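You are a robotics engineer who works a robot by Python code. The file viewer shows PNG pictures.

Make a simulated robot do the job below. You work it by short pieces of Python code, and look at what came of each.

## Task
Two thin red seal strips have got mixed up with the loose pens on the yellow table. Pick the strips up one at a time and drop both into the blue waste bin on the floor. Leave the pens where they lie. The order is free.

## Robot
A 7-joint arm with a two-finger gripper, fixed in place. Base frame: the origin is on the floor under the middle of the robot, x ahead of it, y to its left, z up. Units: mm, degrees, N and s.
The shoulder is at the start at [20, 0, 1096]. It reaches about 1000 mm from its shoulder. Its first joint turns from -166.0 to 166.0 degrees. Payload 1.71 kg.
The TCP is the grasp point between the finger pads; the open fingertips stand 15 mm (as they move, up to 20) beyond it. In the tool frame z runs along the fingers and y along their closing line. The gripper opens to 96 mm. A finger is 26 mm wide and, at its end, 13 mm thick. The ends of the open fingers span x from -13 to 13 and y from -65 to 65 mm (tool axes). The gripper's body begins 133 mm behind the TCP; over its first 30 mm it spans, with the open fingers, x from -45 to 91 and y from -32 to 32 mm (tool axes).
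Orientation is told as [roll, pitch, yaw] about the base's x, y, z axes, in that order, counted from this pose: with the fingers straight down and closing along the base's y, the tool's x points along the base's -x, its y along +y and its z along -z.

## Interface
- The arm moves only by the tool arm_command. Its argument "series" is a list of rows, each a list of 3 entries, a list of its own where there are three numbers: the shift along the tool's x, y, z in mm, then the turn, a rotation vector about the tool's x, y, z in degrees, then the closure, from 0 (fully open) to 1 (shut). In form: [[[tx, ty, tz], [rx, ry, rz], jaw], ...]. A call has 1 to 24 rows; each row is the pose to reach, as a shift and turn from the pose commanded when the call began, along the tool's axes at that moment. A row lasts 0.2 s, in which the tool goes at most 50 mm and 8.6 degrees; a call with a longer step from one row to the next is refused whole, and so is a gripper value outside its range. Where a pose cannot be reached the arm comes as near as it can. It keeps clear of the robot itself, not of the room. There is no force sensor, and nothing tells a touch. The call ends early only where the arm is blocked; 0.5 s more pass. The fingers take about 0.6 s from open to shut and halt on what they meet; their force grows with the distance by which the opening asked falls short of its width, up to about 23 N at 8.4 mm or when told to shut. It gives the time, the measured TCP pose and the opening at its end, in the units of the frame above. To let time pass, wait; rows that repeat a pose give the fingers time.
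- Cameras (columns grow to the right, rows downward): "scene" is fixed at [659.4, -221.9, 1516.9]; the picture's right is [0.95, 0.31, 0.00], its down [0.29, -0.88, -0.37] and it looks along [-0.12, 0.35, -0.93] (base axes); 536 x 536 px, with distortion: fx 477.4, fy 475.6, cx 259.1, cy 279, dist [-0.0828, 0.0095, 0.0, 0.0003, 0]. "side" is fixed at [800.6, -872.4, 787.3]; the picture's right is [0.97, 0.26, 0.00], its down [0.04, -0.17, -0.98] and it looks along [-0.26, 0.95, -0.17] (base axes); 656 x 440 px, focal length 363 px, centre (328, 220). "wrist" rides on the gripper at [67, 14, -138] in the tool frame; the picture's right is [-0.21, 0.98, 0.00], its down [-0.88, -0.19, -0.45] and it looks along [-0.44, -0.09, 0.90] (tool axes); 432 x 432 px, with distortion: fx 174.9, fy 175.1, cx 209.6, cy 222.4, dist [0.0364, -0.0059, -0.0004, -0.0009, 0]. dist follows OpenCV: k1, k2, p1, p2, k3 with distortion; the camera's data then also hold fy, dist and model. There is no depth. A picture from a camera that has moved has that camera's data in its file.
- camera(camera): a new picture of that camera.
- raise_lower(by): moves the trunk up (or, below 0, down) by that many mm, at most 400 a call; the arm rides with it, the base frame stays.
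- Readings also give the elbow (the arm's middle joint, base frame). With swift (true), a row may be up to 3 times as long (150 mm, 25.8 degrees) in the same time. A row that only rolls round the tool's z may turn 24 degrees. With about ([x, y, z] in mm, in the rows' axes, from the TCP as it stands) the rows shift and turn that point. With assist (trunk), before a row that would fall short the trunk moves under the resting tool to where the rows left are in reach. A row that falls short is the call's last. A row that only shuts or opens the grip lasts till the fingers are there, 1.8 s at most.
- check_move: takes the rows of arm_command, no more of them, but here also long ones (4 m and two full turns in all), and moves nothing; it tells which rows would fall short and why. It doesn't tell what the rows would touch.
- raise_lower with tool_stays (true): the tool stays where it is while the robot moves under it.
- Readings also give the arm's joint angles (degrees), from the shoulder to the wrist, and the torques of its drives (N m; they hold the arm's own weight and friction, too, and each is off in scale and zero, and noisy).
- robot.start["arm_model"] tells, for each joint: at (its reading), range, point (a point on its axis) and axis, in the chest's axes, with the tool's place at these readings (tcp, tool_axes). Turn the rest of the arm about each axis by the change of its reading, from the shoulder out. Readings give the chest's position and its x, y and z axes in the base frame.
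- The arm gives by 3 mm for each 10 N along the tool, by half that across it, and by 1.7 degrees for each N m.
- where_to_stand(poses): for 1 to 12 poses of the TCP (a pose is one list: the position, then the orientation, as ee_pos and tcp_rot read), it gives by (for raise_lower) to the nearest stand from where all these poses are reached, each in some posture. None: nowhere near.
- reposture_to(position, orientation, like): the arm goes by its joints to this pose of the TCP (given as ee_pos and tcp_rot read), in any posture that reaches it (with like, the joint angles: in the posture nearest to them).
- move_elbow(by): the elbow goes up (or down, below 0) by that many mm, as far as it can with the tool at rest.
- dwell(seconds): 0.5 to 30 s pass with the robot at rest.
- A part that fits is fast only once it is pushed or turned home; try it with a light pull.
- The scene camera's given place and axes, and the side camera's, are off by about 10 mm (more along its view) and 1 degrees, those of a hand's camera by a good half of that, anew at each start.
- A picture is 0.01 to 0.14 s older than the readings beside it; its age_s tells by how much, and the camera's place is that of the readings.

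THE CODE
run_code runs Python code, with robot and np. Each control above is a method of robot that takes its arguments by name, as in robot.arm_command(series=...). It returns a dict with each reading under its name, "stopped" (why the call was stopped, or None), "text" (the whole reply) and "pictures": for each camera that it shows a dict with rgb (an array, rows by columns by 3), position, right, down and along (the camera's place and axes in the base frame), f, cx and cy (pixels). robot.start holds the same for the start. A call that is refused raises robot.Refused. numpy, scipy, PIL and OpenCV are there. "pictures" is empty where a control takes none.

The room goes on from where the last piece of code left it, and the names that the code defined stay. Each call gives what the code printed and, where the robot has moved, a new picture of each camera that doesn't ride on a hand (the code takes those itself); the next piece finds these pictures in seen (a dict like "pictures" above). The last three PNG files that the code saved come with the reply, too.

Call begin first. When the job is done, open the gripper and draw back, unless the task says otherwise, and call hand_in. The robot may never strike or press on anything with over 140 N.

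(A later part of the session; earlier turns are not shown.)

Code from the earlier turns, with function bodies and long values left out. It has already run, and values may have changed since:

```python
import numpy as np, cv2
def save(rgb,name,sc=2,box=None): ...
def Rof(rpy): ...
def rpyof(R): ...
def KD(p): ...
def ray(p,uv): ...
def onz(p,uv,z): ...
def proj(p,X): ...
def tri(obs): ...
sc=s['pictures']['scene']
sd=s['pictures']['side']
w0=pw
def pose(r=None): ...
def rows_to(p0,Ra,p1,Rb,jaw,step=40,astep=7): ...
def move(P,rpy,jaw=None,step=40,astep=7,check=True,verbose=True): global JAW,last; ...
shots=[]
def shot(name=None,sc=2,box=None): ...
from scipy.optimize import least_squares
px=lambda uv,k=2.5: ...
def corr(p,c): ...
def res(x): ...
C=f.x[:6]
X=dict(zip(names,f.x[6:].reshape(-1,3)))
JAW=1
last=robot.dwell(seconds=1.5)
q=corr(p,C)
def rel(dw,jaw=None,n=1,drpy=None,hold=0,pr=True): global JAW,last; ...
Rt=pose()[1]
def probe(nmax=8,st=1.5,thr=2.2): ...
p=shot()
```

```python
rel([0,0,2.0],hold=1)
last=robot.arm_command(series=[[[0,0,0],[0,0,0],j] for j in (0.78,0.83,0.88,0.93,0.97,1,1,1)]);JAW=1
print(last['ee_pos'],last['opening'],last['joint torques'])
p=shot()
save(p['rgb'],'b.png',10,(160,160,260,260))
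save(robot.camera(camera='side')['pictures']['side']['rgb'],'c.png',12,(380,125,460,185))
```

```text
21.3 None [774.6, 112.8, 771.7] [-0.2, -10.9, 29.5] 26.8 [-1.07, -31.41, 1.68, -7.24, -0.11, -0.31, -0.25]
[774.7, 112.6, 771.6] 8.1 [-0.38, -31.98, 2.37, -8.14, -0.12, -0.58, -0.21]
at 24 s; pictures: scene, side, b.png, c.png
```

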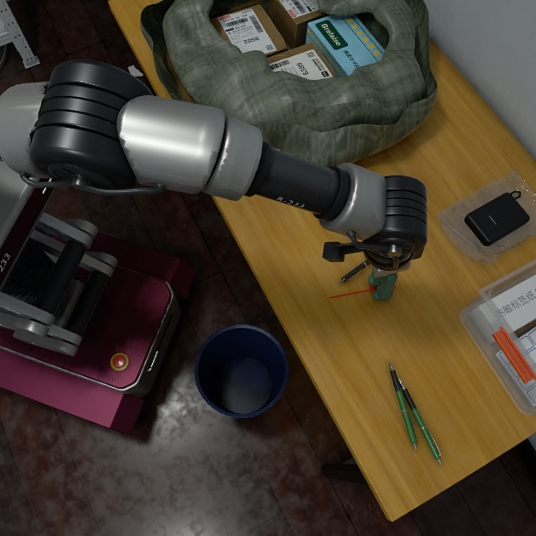

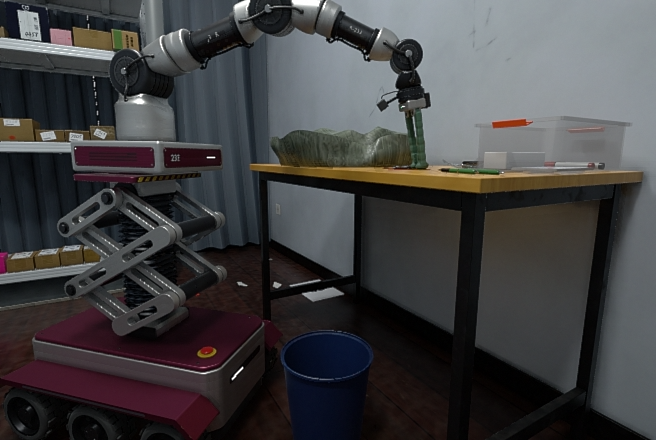

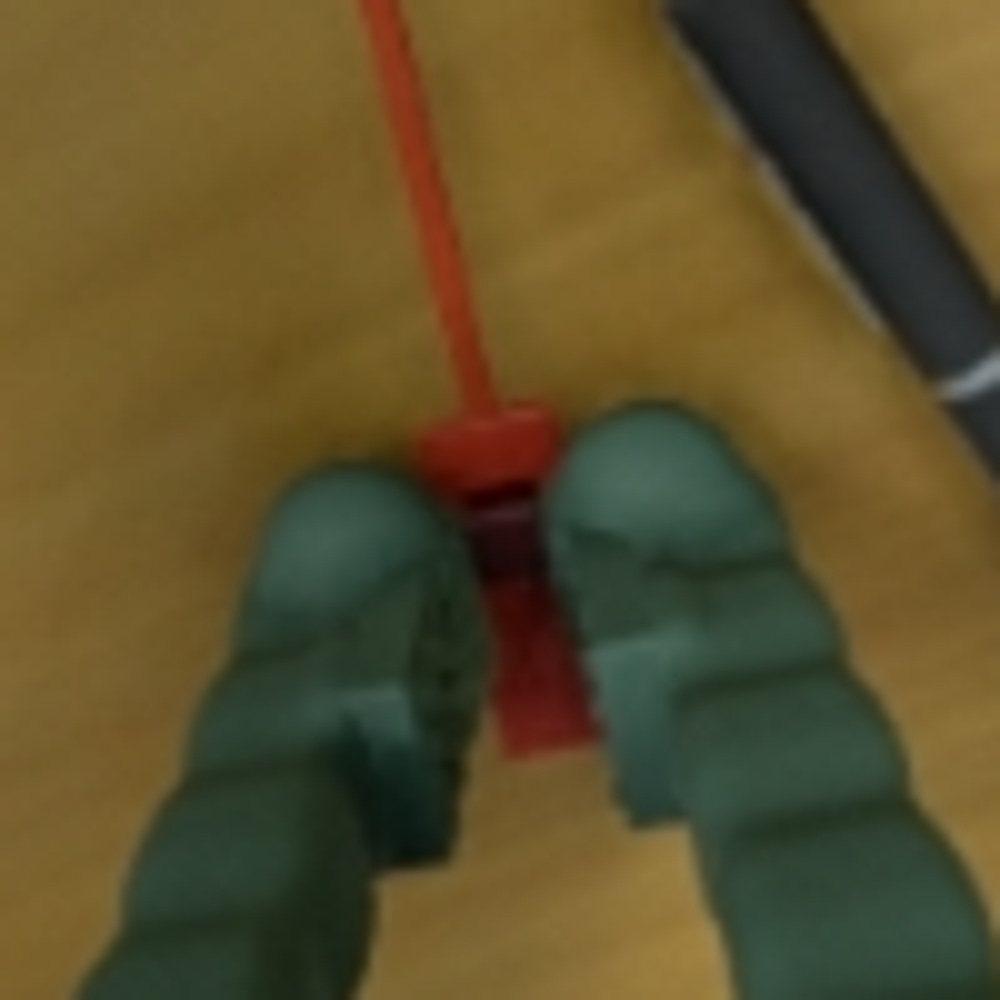

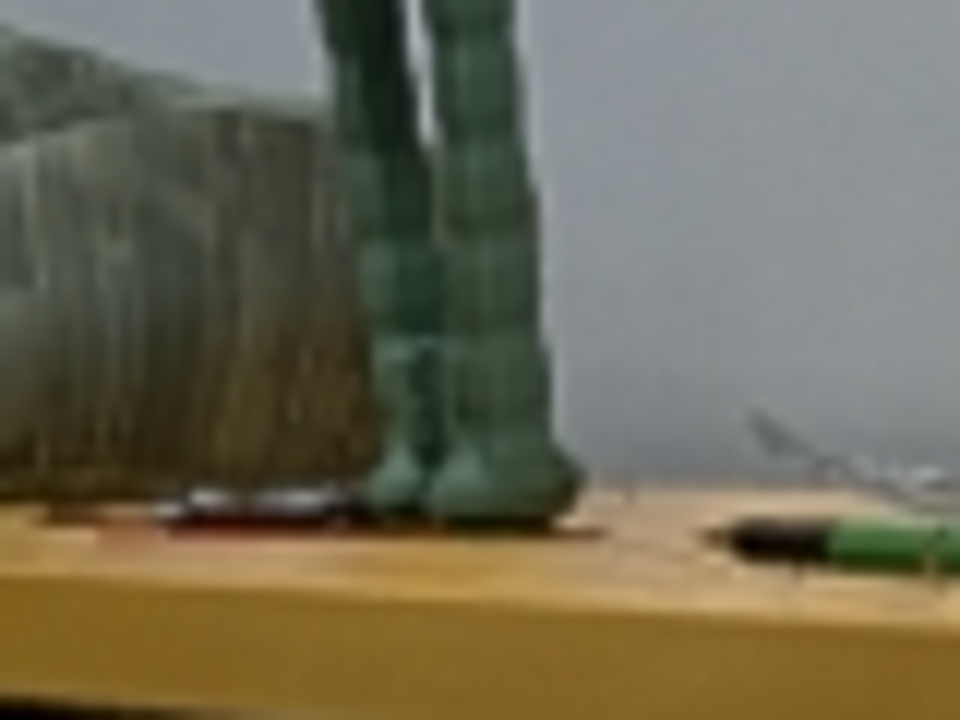

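```python
rel([0,0,8],n=4,hold=1)
rel([0,0,22],n=4,hold=1)
p=shot('a.png',2.5)
save(p['rgb'],'b.png',10,(160,160,260,260))
save(robot.camera(camera='side')['pictures']['side']['rgb'],'c.png',12,(380,125,460,185))
```

```text
24.9 None [776.1, 113.9, 778.3] [0.1, -11.0, 29.4] 8.1 [-1.07, -32.11, 2.21, -8.04, -0.14, -0.57, -0.29]
26.0 None [776.0, 112.7, 800.5] [0.1, -11.0, 29.4] 8.1 [-1.41, -31.96, 1.8, -8.46, -0.14, -0.66, -0.26]
at 26 s; pictures: scene, side, a.png, b.png, c.png
```

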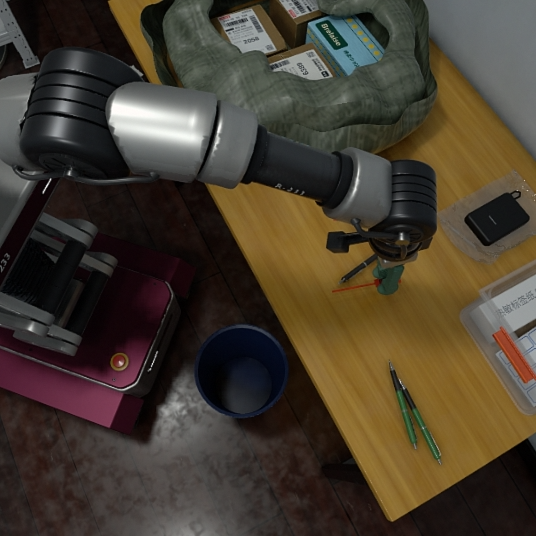

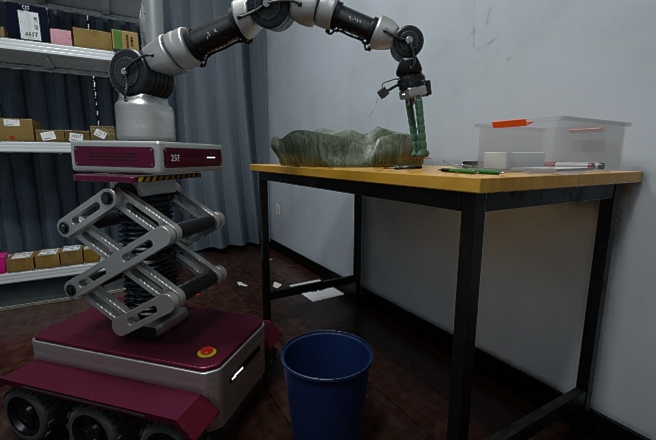

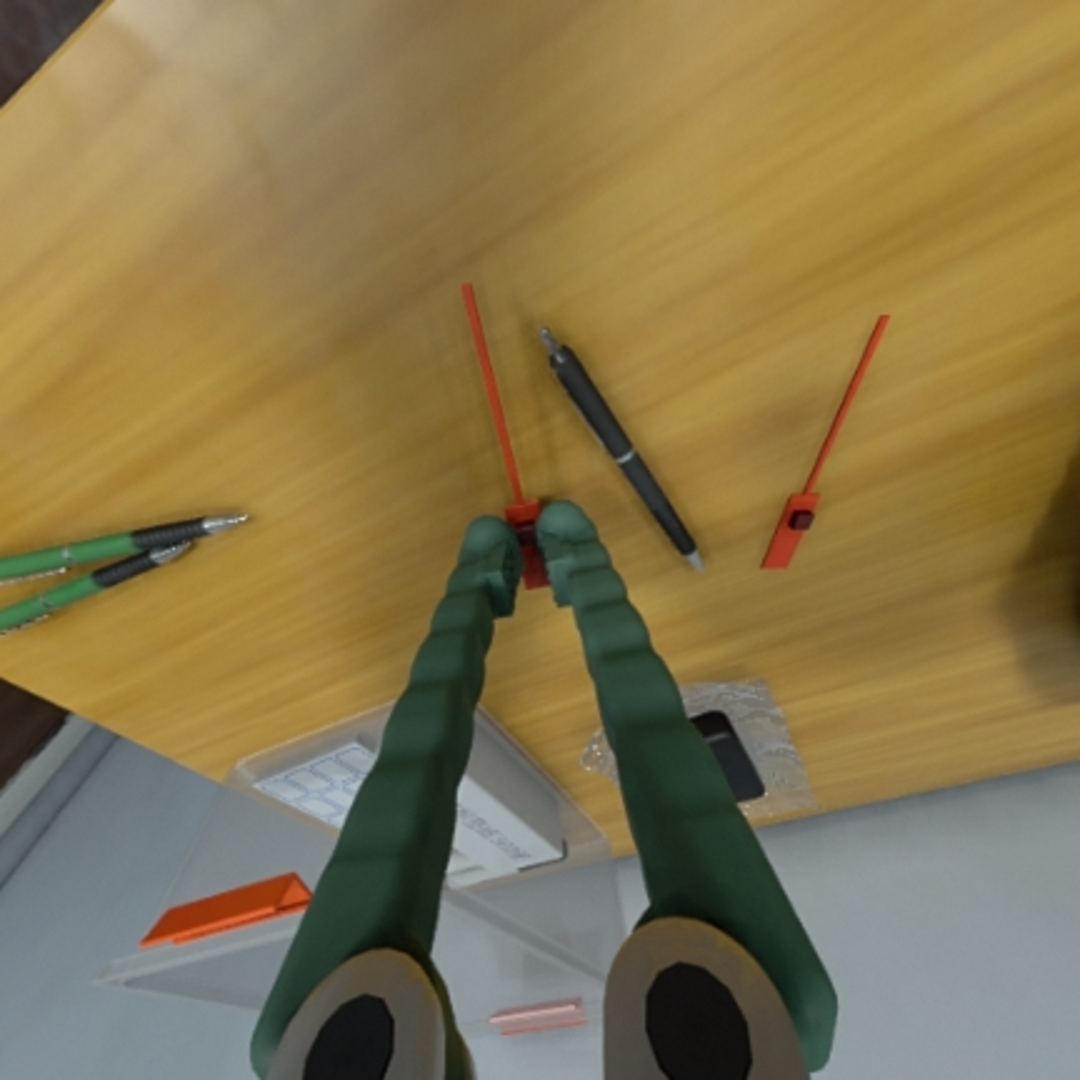

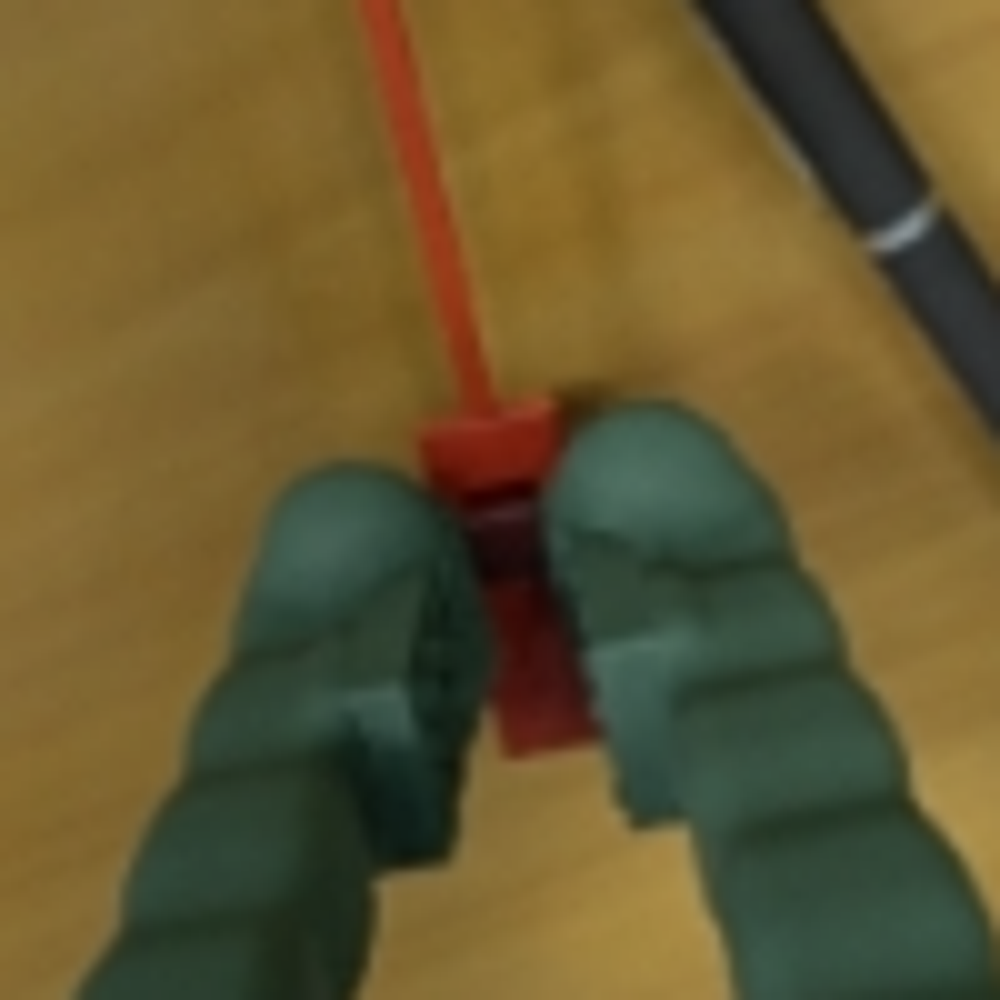

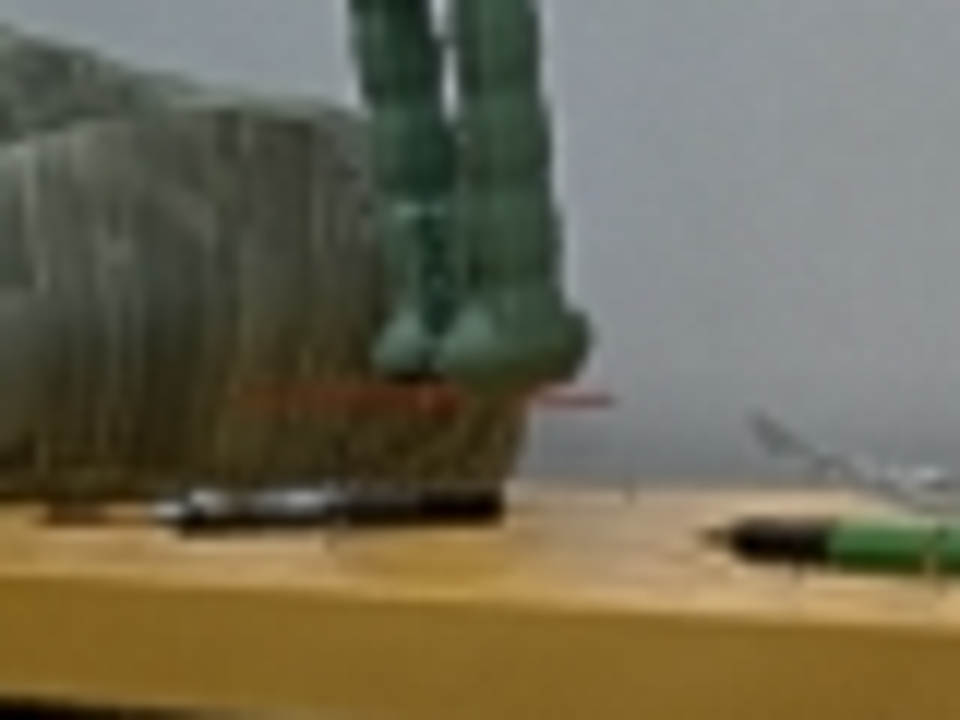

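```python
rel([-25,-14,40],n=5,hold=1)
q0=corr(shots[0],C);q1=corr(shots[1],C);qw=corr(w0,C)
E=np.array([onz(q0,px(uv),751) for uv in[(140,597),(400,368),(600,190),(790,10)]]);print(E)
e=E[-1]-E[0];e/=np.linalg.norm(e);en=np.array([-e[1],e[0],0]);print(e.round(3).tolist(),en.round(3).tolist())
rim=[(q0,px(uv)) for uv in[(365,100),(380,190),(420,245),(470,267),(545,222),(567,130),(550,50),(520,5),(400,5),(375,45)]]
rim+=[(q1,px(uv)) for uv in[(412,3),(440,85),(490,140),(535,155),(590,135),(640,65),(662,3)]]
rim+=[(qw,px(uv,2)) for uv in[(469,345),(521,293),(574,340),(515,398),(485,307),(560,306),(482,383)]]
def rr(x): return [np.linalg.norm(onz(p,uv,x[2])[:2]-x[:2])-x[3] for p,uv in rim]
g=least_squares(rr,[554,-5,270,110]);print(g.x,np.abs(g.fun).max())
BIN=g.x
print('bin centre to table edge',(np.r_[BIN[:2],751]-E[0])@en)
print(tri([(sc,(241,371)),(sd,(327,355))]), onz(sc,(241,371),BIN[2]))
```

```text
27.4 None [749.8, 99.0, 841.3] [0.1, -11.0, 29.4] 8.1 [-0.63, -29.34, 2.61, -8.21, -0.07, -0.5, -0.23]
[[ 872.  -228.8  751. ]
 [ 664.9  -21.   751. ]
 [ 575.2   71.5  751. ]
 [ 516.4  129.5  751. ]]
[-0.704, 0.71, 0.0] [-0.71, -0.704, 0.0]
[564.2 -10.3 259.1 123.8] 7.256881328656206
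bin centre to table edge 64.59799503259414
(array([551.2,  -5.7, 260.1]), [12.5, 12.5]) [538.8  -8.4 259.1]
at 27 s; pictures: scene, side
```

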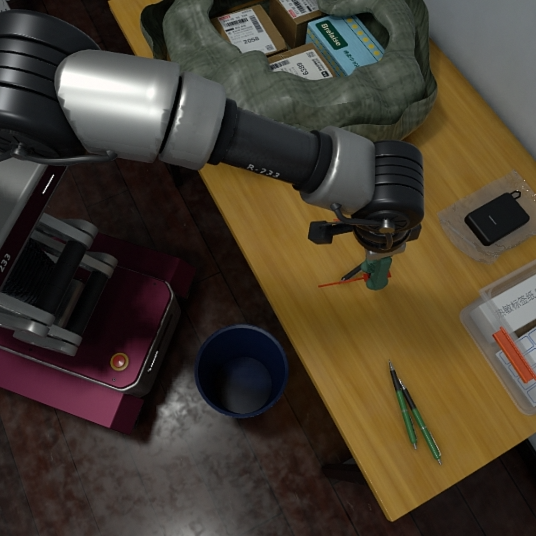

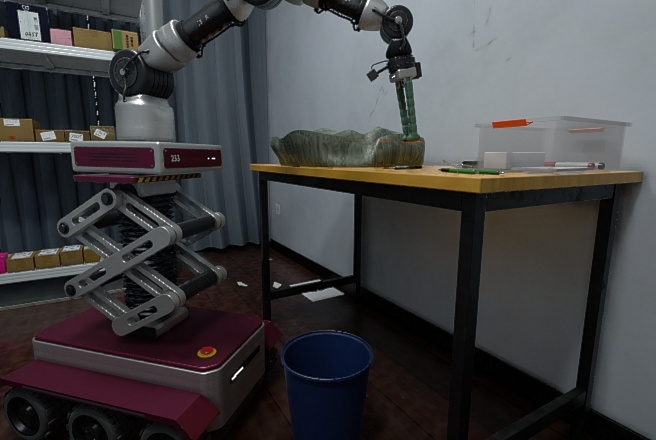

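```python
move((505,-65,840),[0,-15,30],step=25)
p=shot('a.png',2)
move((505,-65,560),[0,-18,30],step=25)
p=shot('b.png',2)
```

```text
check: every row is in reach
{'t': 30.2, 'stopped': None, 'ee_pos': [506.3, -64.3, 836.4], 'tcp_rot': [-0.5, -15.2, 30.1], 'opening': 8.1, 'joint angles': [35.1, 26.0, 26.9, 122.1, -3.9, 21.8, -38.5], 'joint torques': [-0.93, -17.85, 2.08, -6.2, -0.25, -0.46, -0.18], 'elbow': [201.2, -102.2, 1345.0], 'chest position': [16.5, 0.9, 995.6]}
check: every row is in reach
{'t': 33.0, 'stopped': None, 'ee_pos': [502.7, -65.5, 561.7], 'tcp_rot': [0.0, -17.9, 29.8], 'opening': 8.1, 'joint angles': [25.5, 63.1, 12.9, 117.6, -12.0, -12.7, -38.7], 'joint torques': [-0.85, -23.61, 2.58, -1.2, -0.18, -0.72, -0.24], 'elbow': [361.7, -155.8, 1141.9], 'chest position': [16.6, 1.0, 995.6]}
at 33 s; pictures: scene, side, a.png, b.png
```

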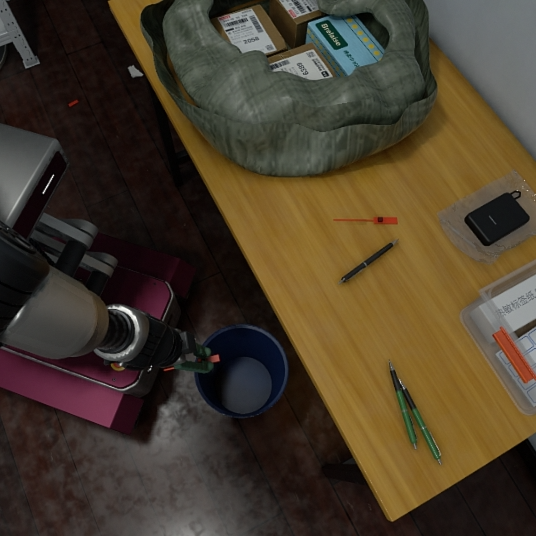

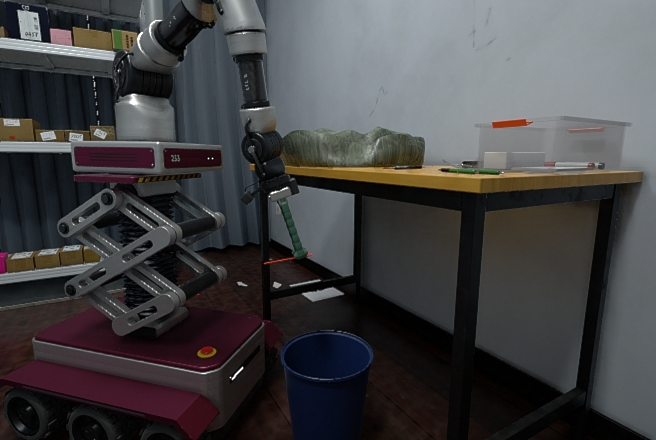

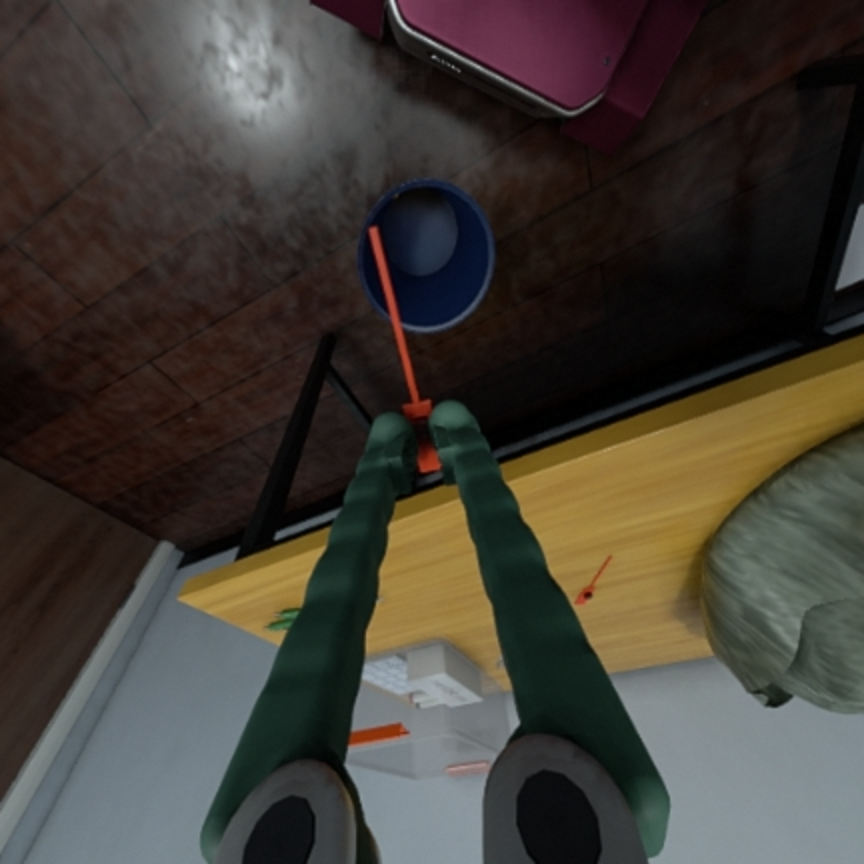

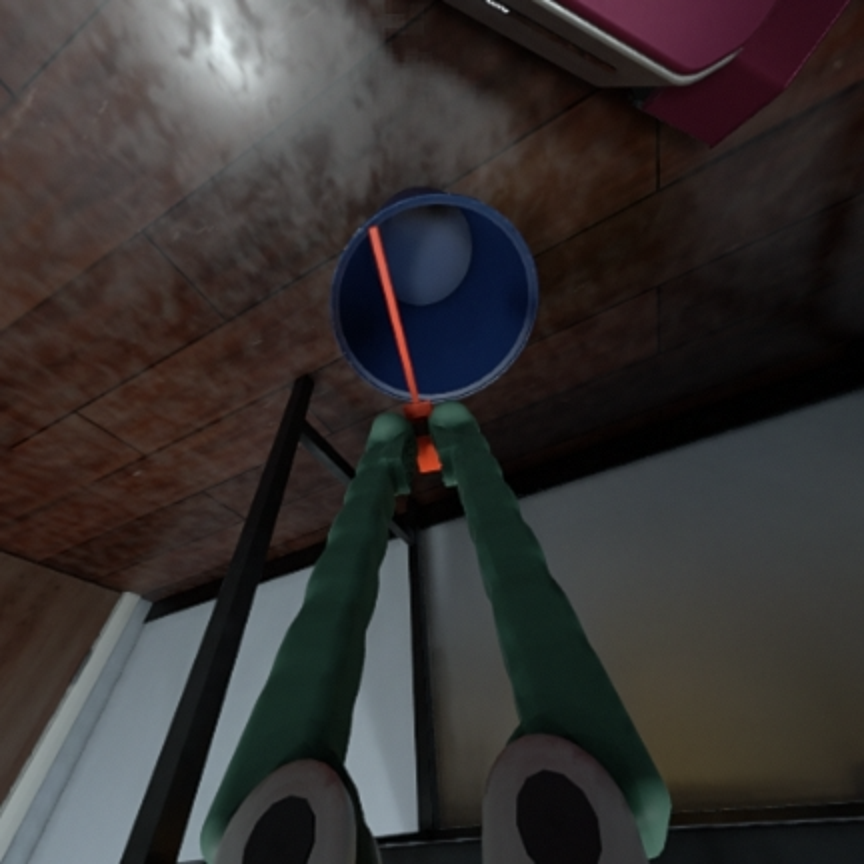

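```python
qa=corr(shots[-2],C);qb=corr(shots[-1],C)
rim+=[(qa,px(uv,2)) for uv in[(358,256),(425,179),(495,255),(425,332),(474,200),(476,309),(380,310)]]
rim+=[(qb,px(uv,2)) for uv in[(331,300),(435,193),(539,295),(435,403),(509,223),(510,370),(361,373),(362,228)]]
g=least_squares(rr,BIN);BIN=g.x;print(BIN,np.abs(g.fun).max())
h=np.array([np.cos(np.radians(30)),np.sin(np.radians(30)),0])
DROP=np.r_[BIN[:2],335]+12*h;print(DROP)
p0,Ra=pose()
c=robot.check_move(series=rows_to(p0,Ra,DROP,Rof([0,-18,30]),1,25));print(c['text'])
if 'every row' in c['text']:
    move(DROP,[0,-18,30],step=25)
p=shot('b.png',2)
```

```text
[564.   -9.9 267.6 122.8] 9.873416087539937
[574.4  -3.9 335. ]
every row is in reach
check: every row is in reach
{'t': 36.0, 'stopped': None, 'ee_pos': [576.4, -0.2, 335.3], 'tcp_rot': [0.1, -18.2, 29.8], 'opening': 8.1, 'joint angles': [14.0, 96.7, 12.2, 76.9, -10.7, -7.4, -36.0], 'joint torques': [-0.71, -26.69, 2.49, -2.25, -0.17, -0.53, -0.2], 'elbow': [403.8, -85.6, 912.3], 'chest position': [16.8, 0.9, 995.6]}
at 36 s; pictures: scene, side, b.png
```

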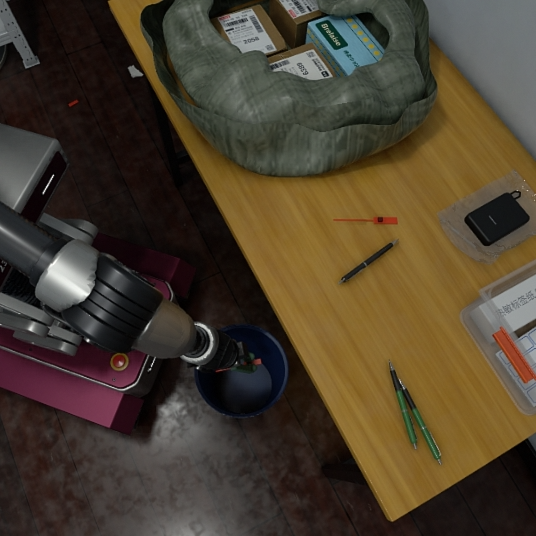

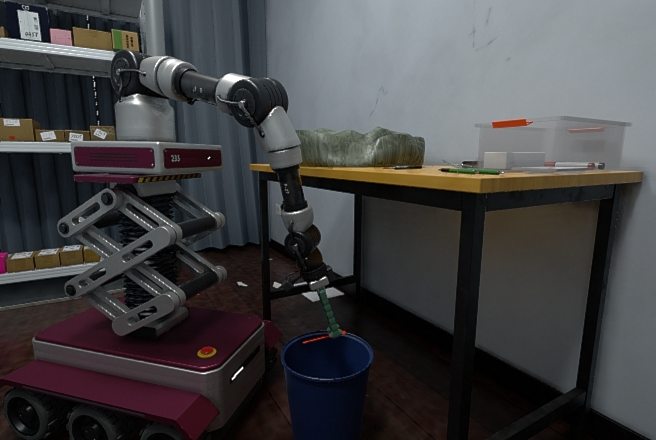

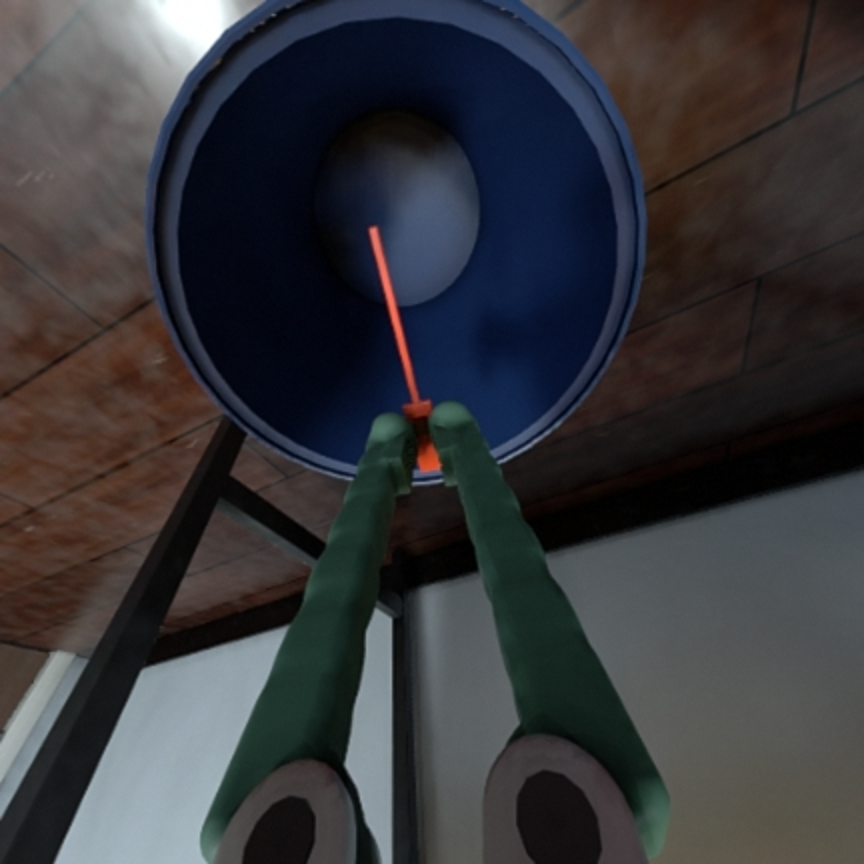

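```python
qc=corr(shots[-1],C)
rim+=[(qc,px(uv,2)) for uv in[(146,230),(647,230),(430,486),(220,411),(600,375),(610,90),(190,72)]]*3
g=least_squares(rr,BIN);BIN=g.x;print(BIN,np.abs(g.fun).max())
DROP=np.r_[BIN[:2],310]+14*h;print(DROP)
assert np.linalg.norm(DROP[:2]-pose()[0][:2])<25
move(DROP,[0,-18,30],step=12)
last=robot.arm_command(series=[[[0,0,0],[0,0,0],j] for j in (0.85,0.7,0.55,0.55)]);JAW=0.55
last=robot.dwell(seconds=1.0);print(last['opening'])
p=shot('b.png',2)
```

```text
[563.3 -10.6 271.8 122.3] 10.117572799647292
[575.4  -3.6 310. ]
check: every row is in reach
{'t': 37.0, 'stopped': None, 'ee_pos': [575.4, -5.4, 309.6], 'tcp_rot': [0.3, -18.1, 30.3], 'opening': 8.1, 'joint angles': [15.0, 100.8, 13.1, 71.6, -12.3, -5.6, -37.0], 'joint torques': [0.01, -26.46, 2.74, -2.14, -0.3, -0.69, -0.25], 'elbow': [395.1, -93.1, 886.3], 'chest position': [16.8, 0.8, 995.6]}
43.0
at 40 s; pictures: scene, side, b.png
```

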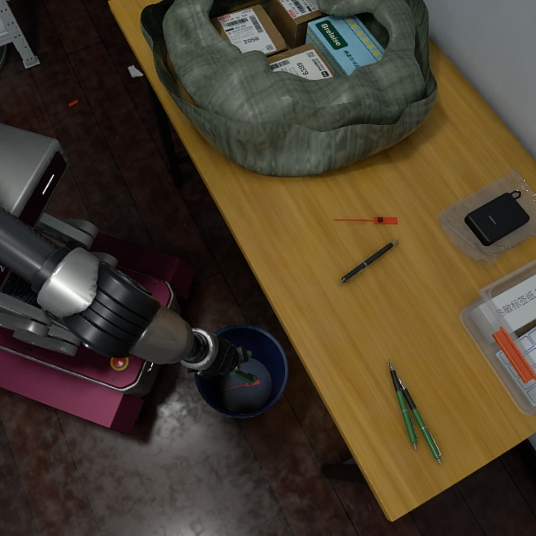

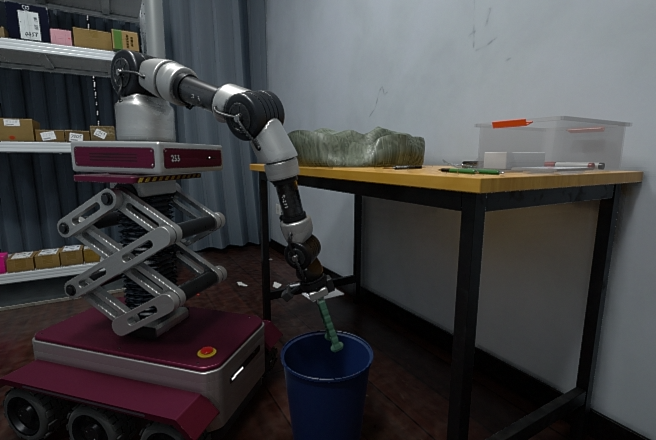

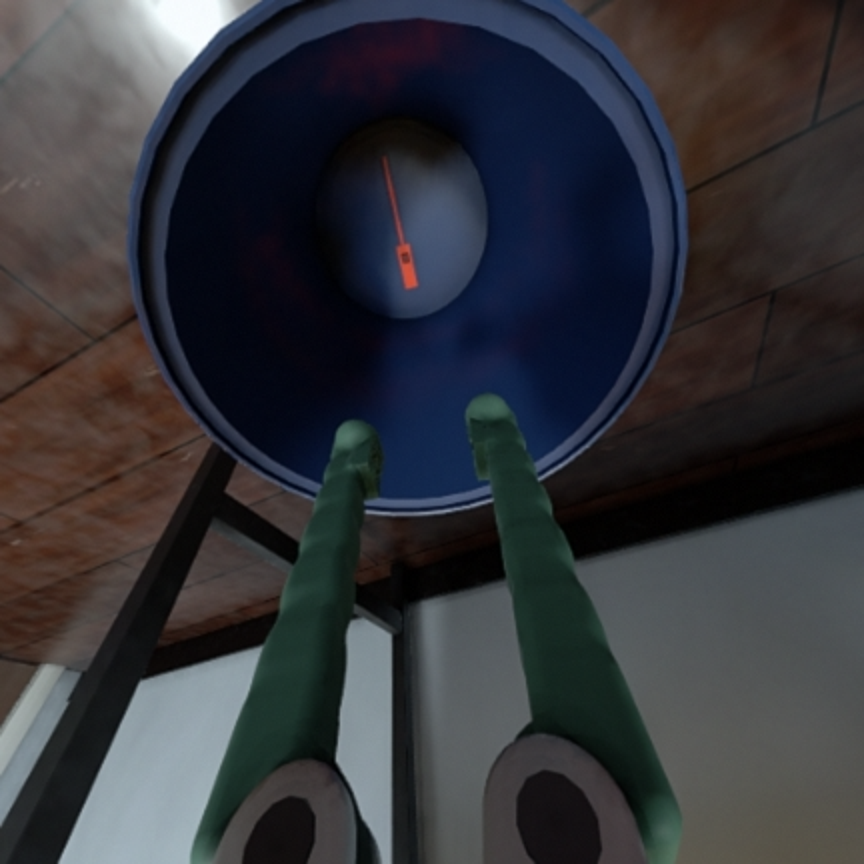

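```python
move((505,-65,560),[0,-18,30],step=35)
move((505,-65,850),[0,-15,30],step=35)
move((735,233,840),[0,-11,18],0.72,step=35)
p=shot('a.png',2.5)
print(proj(corr(p,C),[X['Ah'],X['At'],X['Ae']])*2.5)
```

```text
check: every row is in reach
{'t': 41.7, 'stopped': None, 'ee_pos': [504.4, -66.8, 558.8], 'tcp_rot': [-0.1, -18.2, 30.2], 'opening': 43.0, 'joint angles': [25.4, 63.5, 12.3, 117.4, -14.7, -13.3, -36.6], 'joint torques': [-0.18, -24.36, 2.56, -1.34, -0.32, -0.61, -0.19], 'elbow': [364.3, -152.5, 1143.2], 'chest position': [17.2, 0.9, 995.5]}
check: every row is in reach
{'t': 44.0, 'stopped': None, 'ee_pos': [505.2, -62.9, 851.8], 'tcp_rot': [-0.1, -14.8, 29.8], 'opening': 43.0, 'joint angles': [36.4, 24.5, 28.6, 121.0, -3.8, 24.9, -37.9], 'joint torques': [0.18, -17.19, 2.64, -6.56, -0.03, -0.57, -0.22], 'elbow': [190.8, -106.9, 1349.3], 'chest position': [16.5, -0.4, 995.3]}
check: every row is in reach
{'t': 47.4, 'stopped': None, 'ee_pos': [730.9, 234.3, 839.4], 'tcp_rot': [-0.2, -10.9, 18.4], 'opening': 27.4, 'joint angles': [-14.6, 55.8, 9.8, 56.0, -10.5, 57.0, 5.8], 'joint torques': [0.11, -30.9, 1.68, -8.09, -0.19, -0.68, -0.3], 'elbow': [363.0, 96.0, 1189.6], 'chest position': [16.5, -0.4, 995.3]}
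[[531.9 495.6]
 [495.7 324.5]
 [541.4 539. ]]
at 47 s; pictures: scene, side, a.png
```

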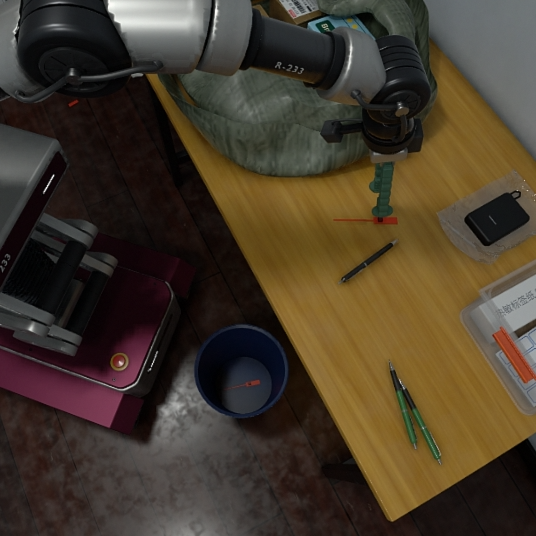

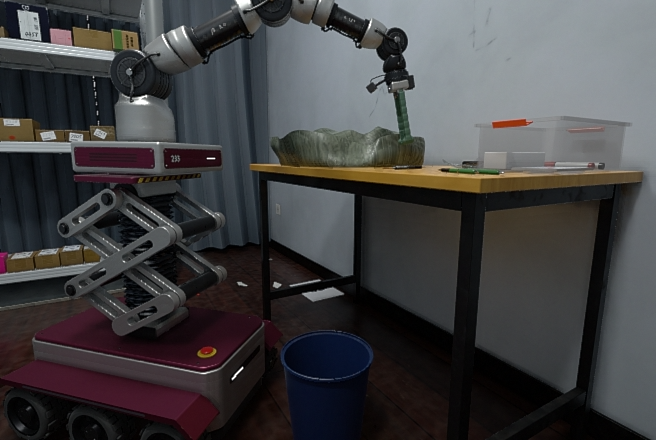

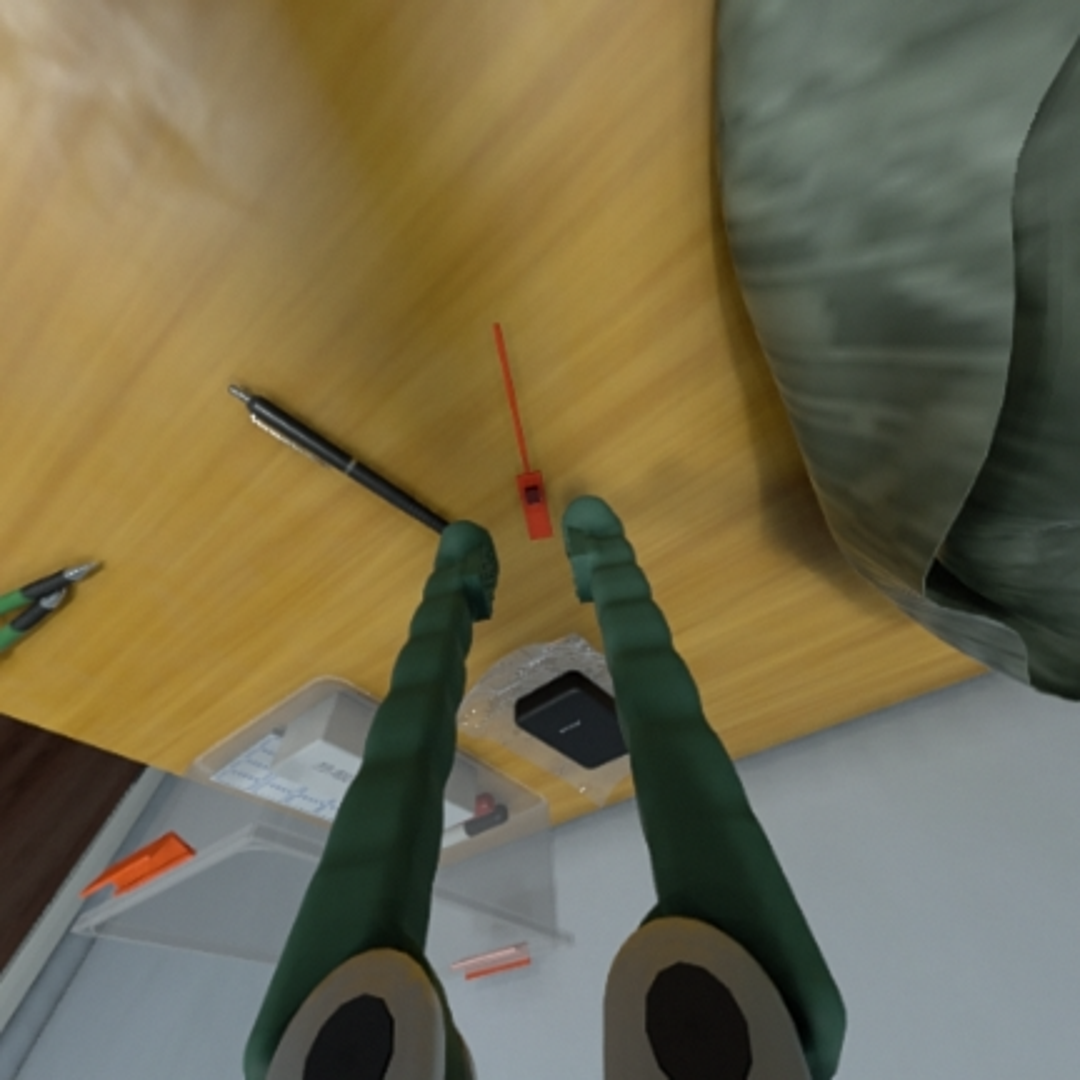

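```python
move((749.4,242.0,792),[0,-11,18],0.72,step=12)
p=shot('a.png',2.5)
save(p['rgb'],'b.png',10,(160,160,260,260))
print(proj(corr(p,C),[X['Ah'],X['At'],X['Ae']])*2.5)
```

```text
check: every row is in reach
{'t': 49.0, 'stopped': None, 'ee_pos': [750.1, 243.1, 791.7], 'tcp_rot': [0.3, -10.7, 17.8], 'opening': 27.4, 'joint angles': [-15.2, 63.3, 9.6, 48.3, -10.3, 57.4, 5.5], 'joint torques': [-0.76, -32.23, 1.36, -7.97, -0.22, -0.68, -0.24], 'elbow': [383.8, 105.4, 1142.7], 'chest position': [16.7, -0.4, 995.3]}
[[524.9 506.9]
 [471.  277.6]
 [537.8 559.7]]
at 49 s; pictures: scene, side, a.png, b.png
```

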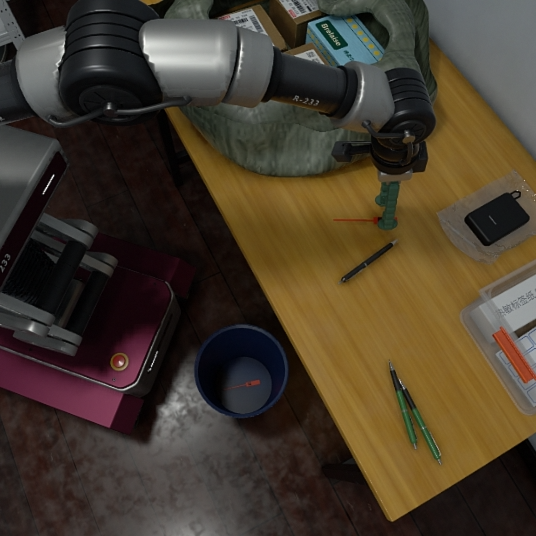

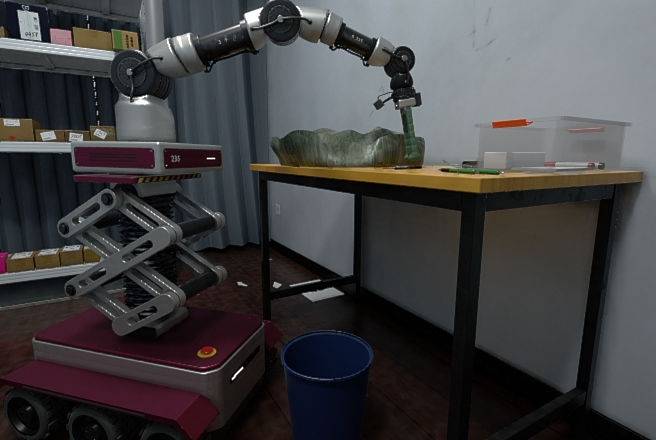

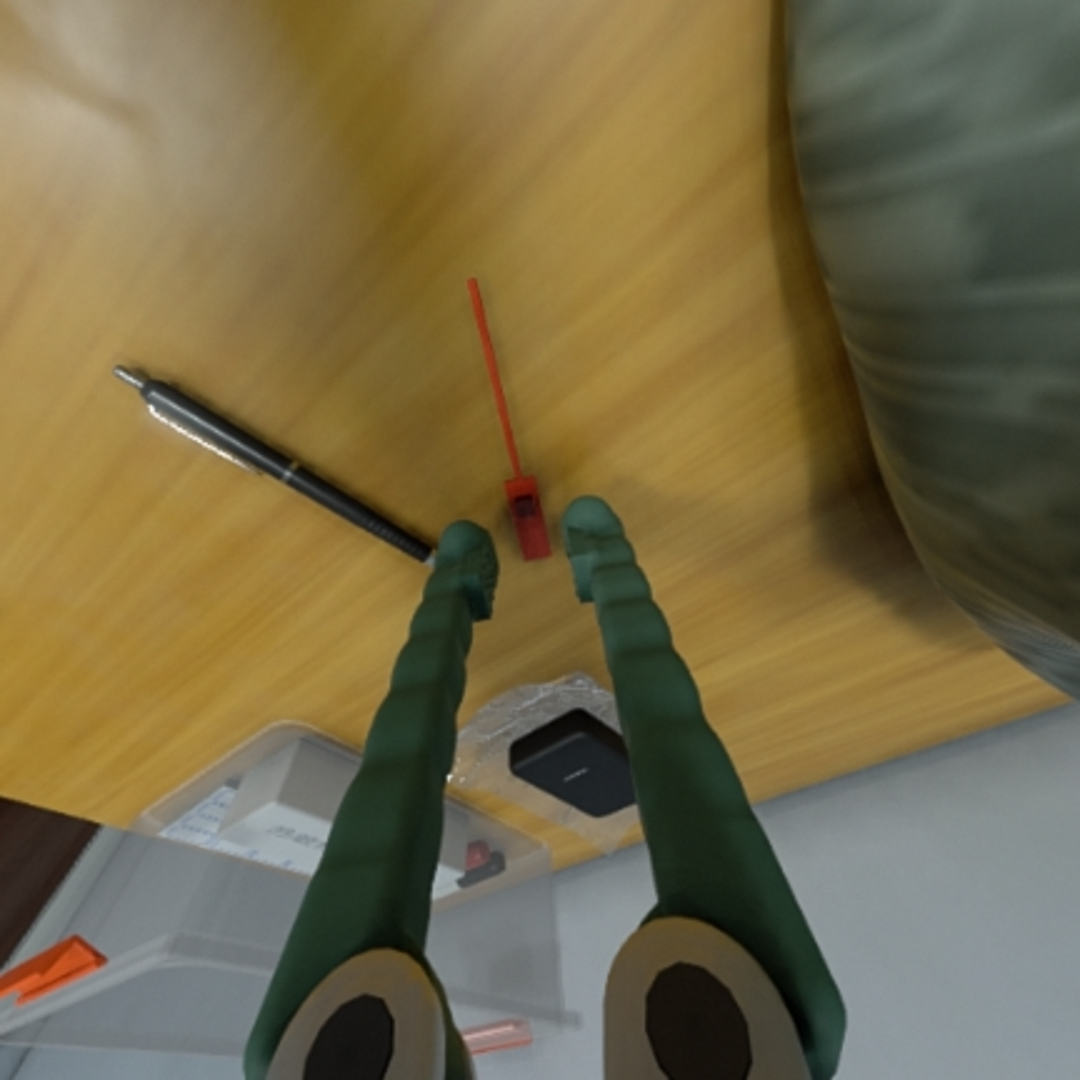

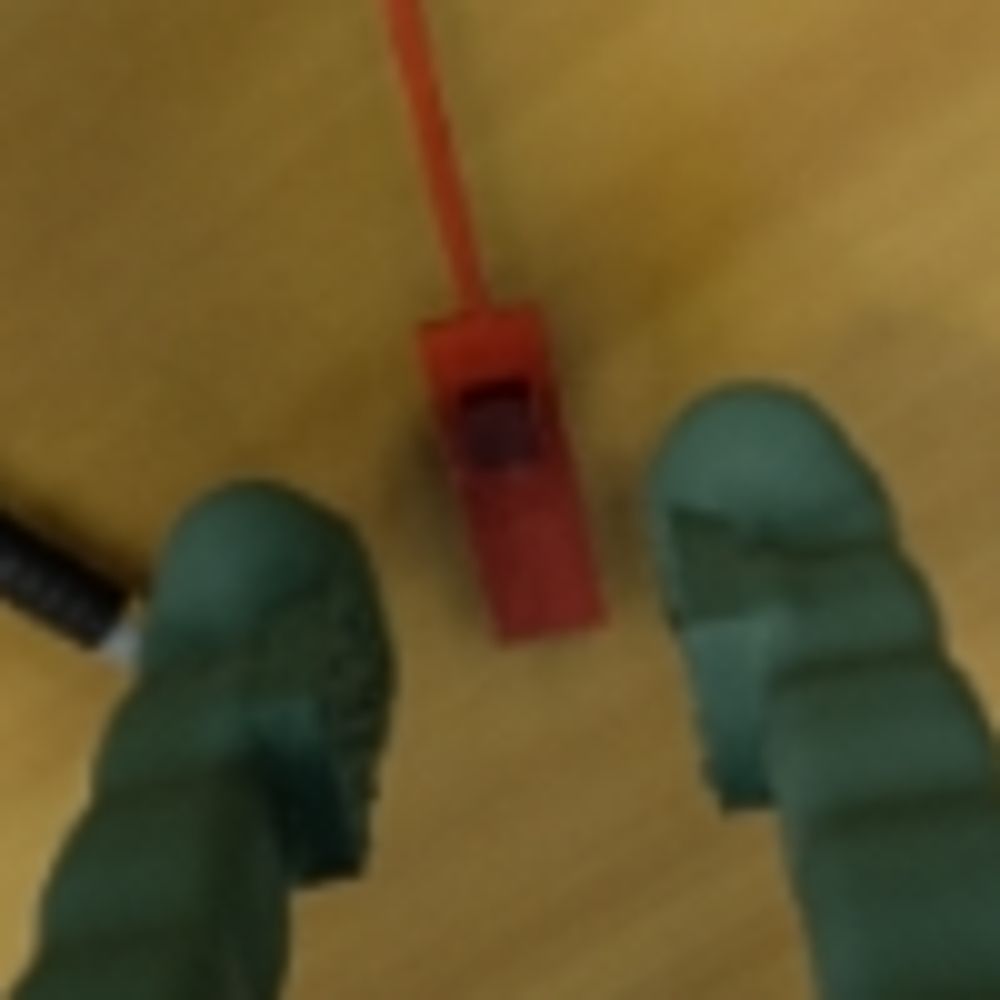

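```python
rel([0,0,-14],n=3,hold=1)
print(probe(8,thr=2.3))
p=shot()
save(p['rgb'],'b.png',10,(160,160,260,260))
save(robot.camera(camera='side')['pictures']['side']['rgb'],'c.png',12,(370,125,450,185))
```

```text
50.0 None [751.0, 241.2, 780.4] [0.3, -10.7, 17.8] 27.4 [-0.24, -32.71, 1.83, -8.14, -0.19, -0.77, -0.33]
50.6 None [751.5, 242.2, 778.0] [0.2, -10.7, 17.7] 27.4 [-0.78, -32.21, 1.42, -8.13, -0.25, -0.55, -0.3]
51.2 None [751.4, 242.0, 775.4] [0.2, -10.7, 17.8] 27.4 [-0.52, -32.0, 1.85, -8.19, -0.26, -0.64, -0.2]
51.7 None [751.8, 241.3, 773.4] [0.2, -10.7, 17.8] 27.4 [-0.29, -32.3, 1.25, -8.25, -0.25, -0.68, -0.27]
52.2 None [752.0, 241.1, 773.6] [0.2, -10.7, 17.8] 27.4 [-0.97, -32.26, 1.83, -8.11, -0.22, -0.56, -0.19]
52.8 None [751.5, 242.2, 771.7] [0.4, -10.8, 17.8] 27.4 [-0.6, -32.37, 1.42, -7.89, -0.2, -0.69, -0.21]
53.3 None [751.7, 242.4, 771.2] [0.4, -10.8, 17.8] 27.4 [-1.24, -30.49, 1.38, -7.46, -0.2, -0.62, -0.28]
53.8 None [751.3, 241.9, 771.8] [0.3, -10.8, 17.8] 27.4 [-1.3, -28.85, 1.6, -6.96, -0.04, -0.72, -0.26]
True
at 54 s; pictures: scene, side, b.png, c.png
```

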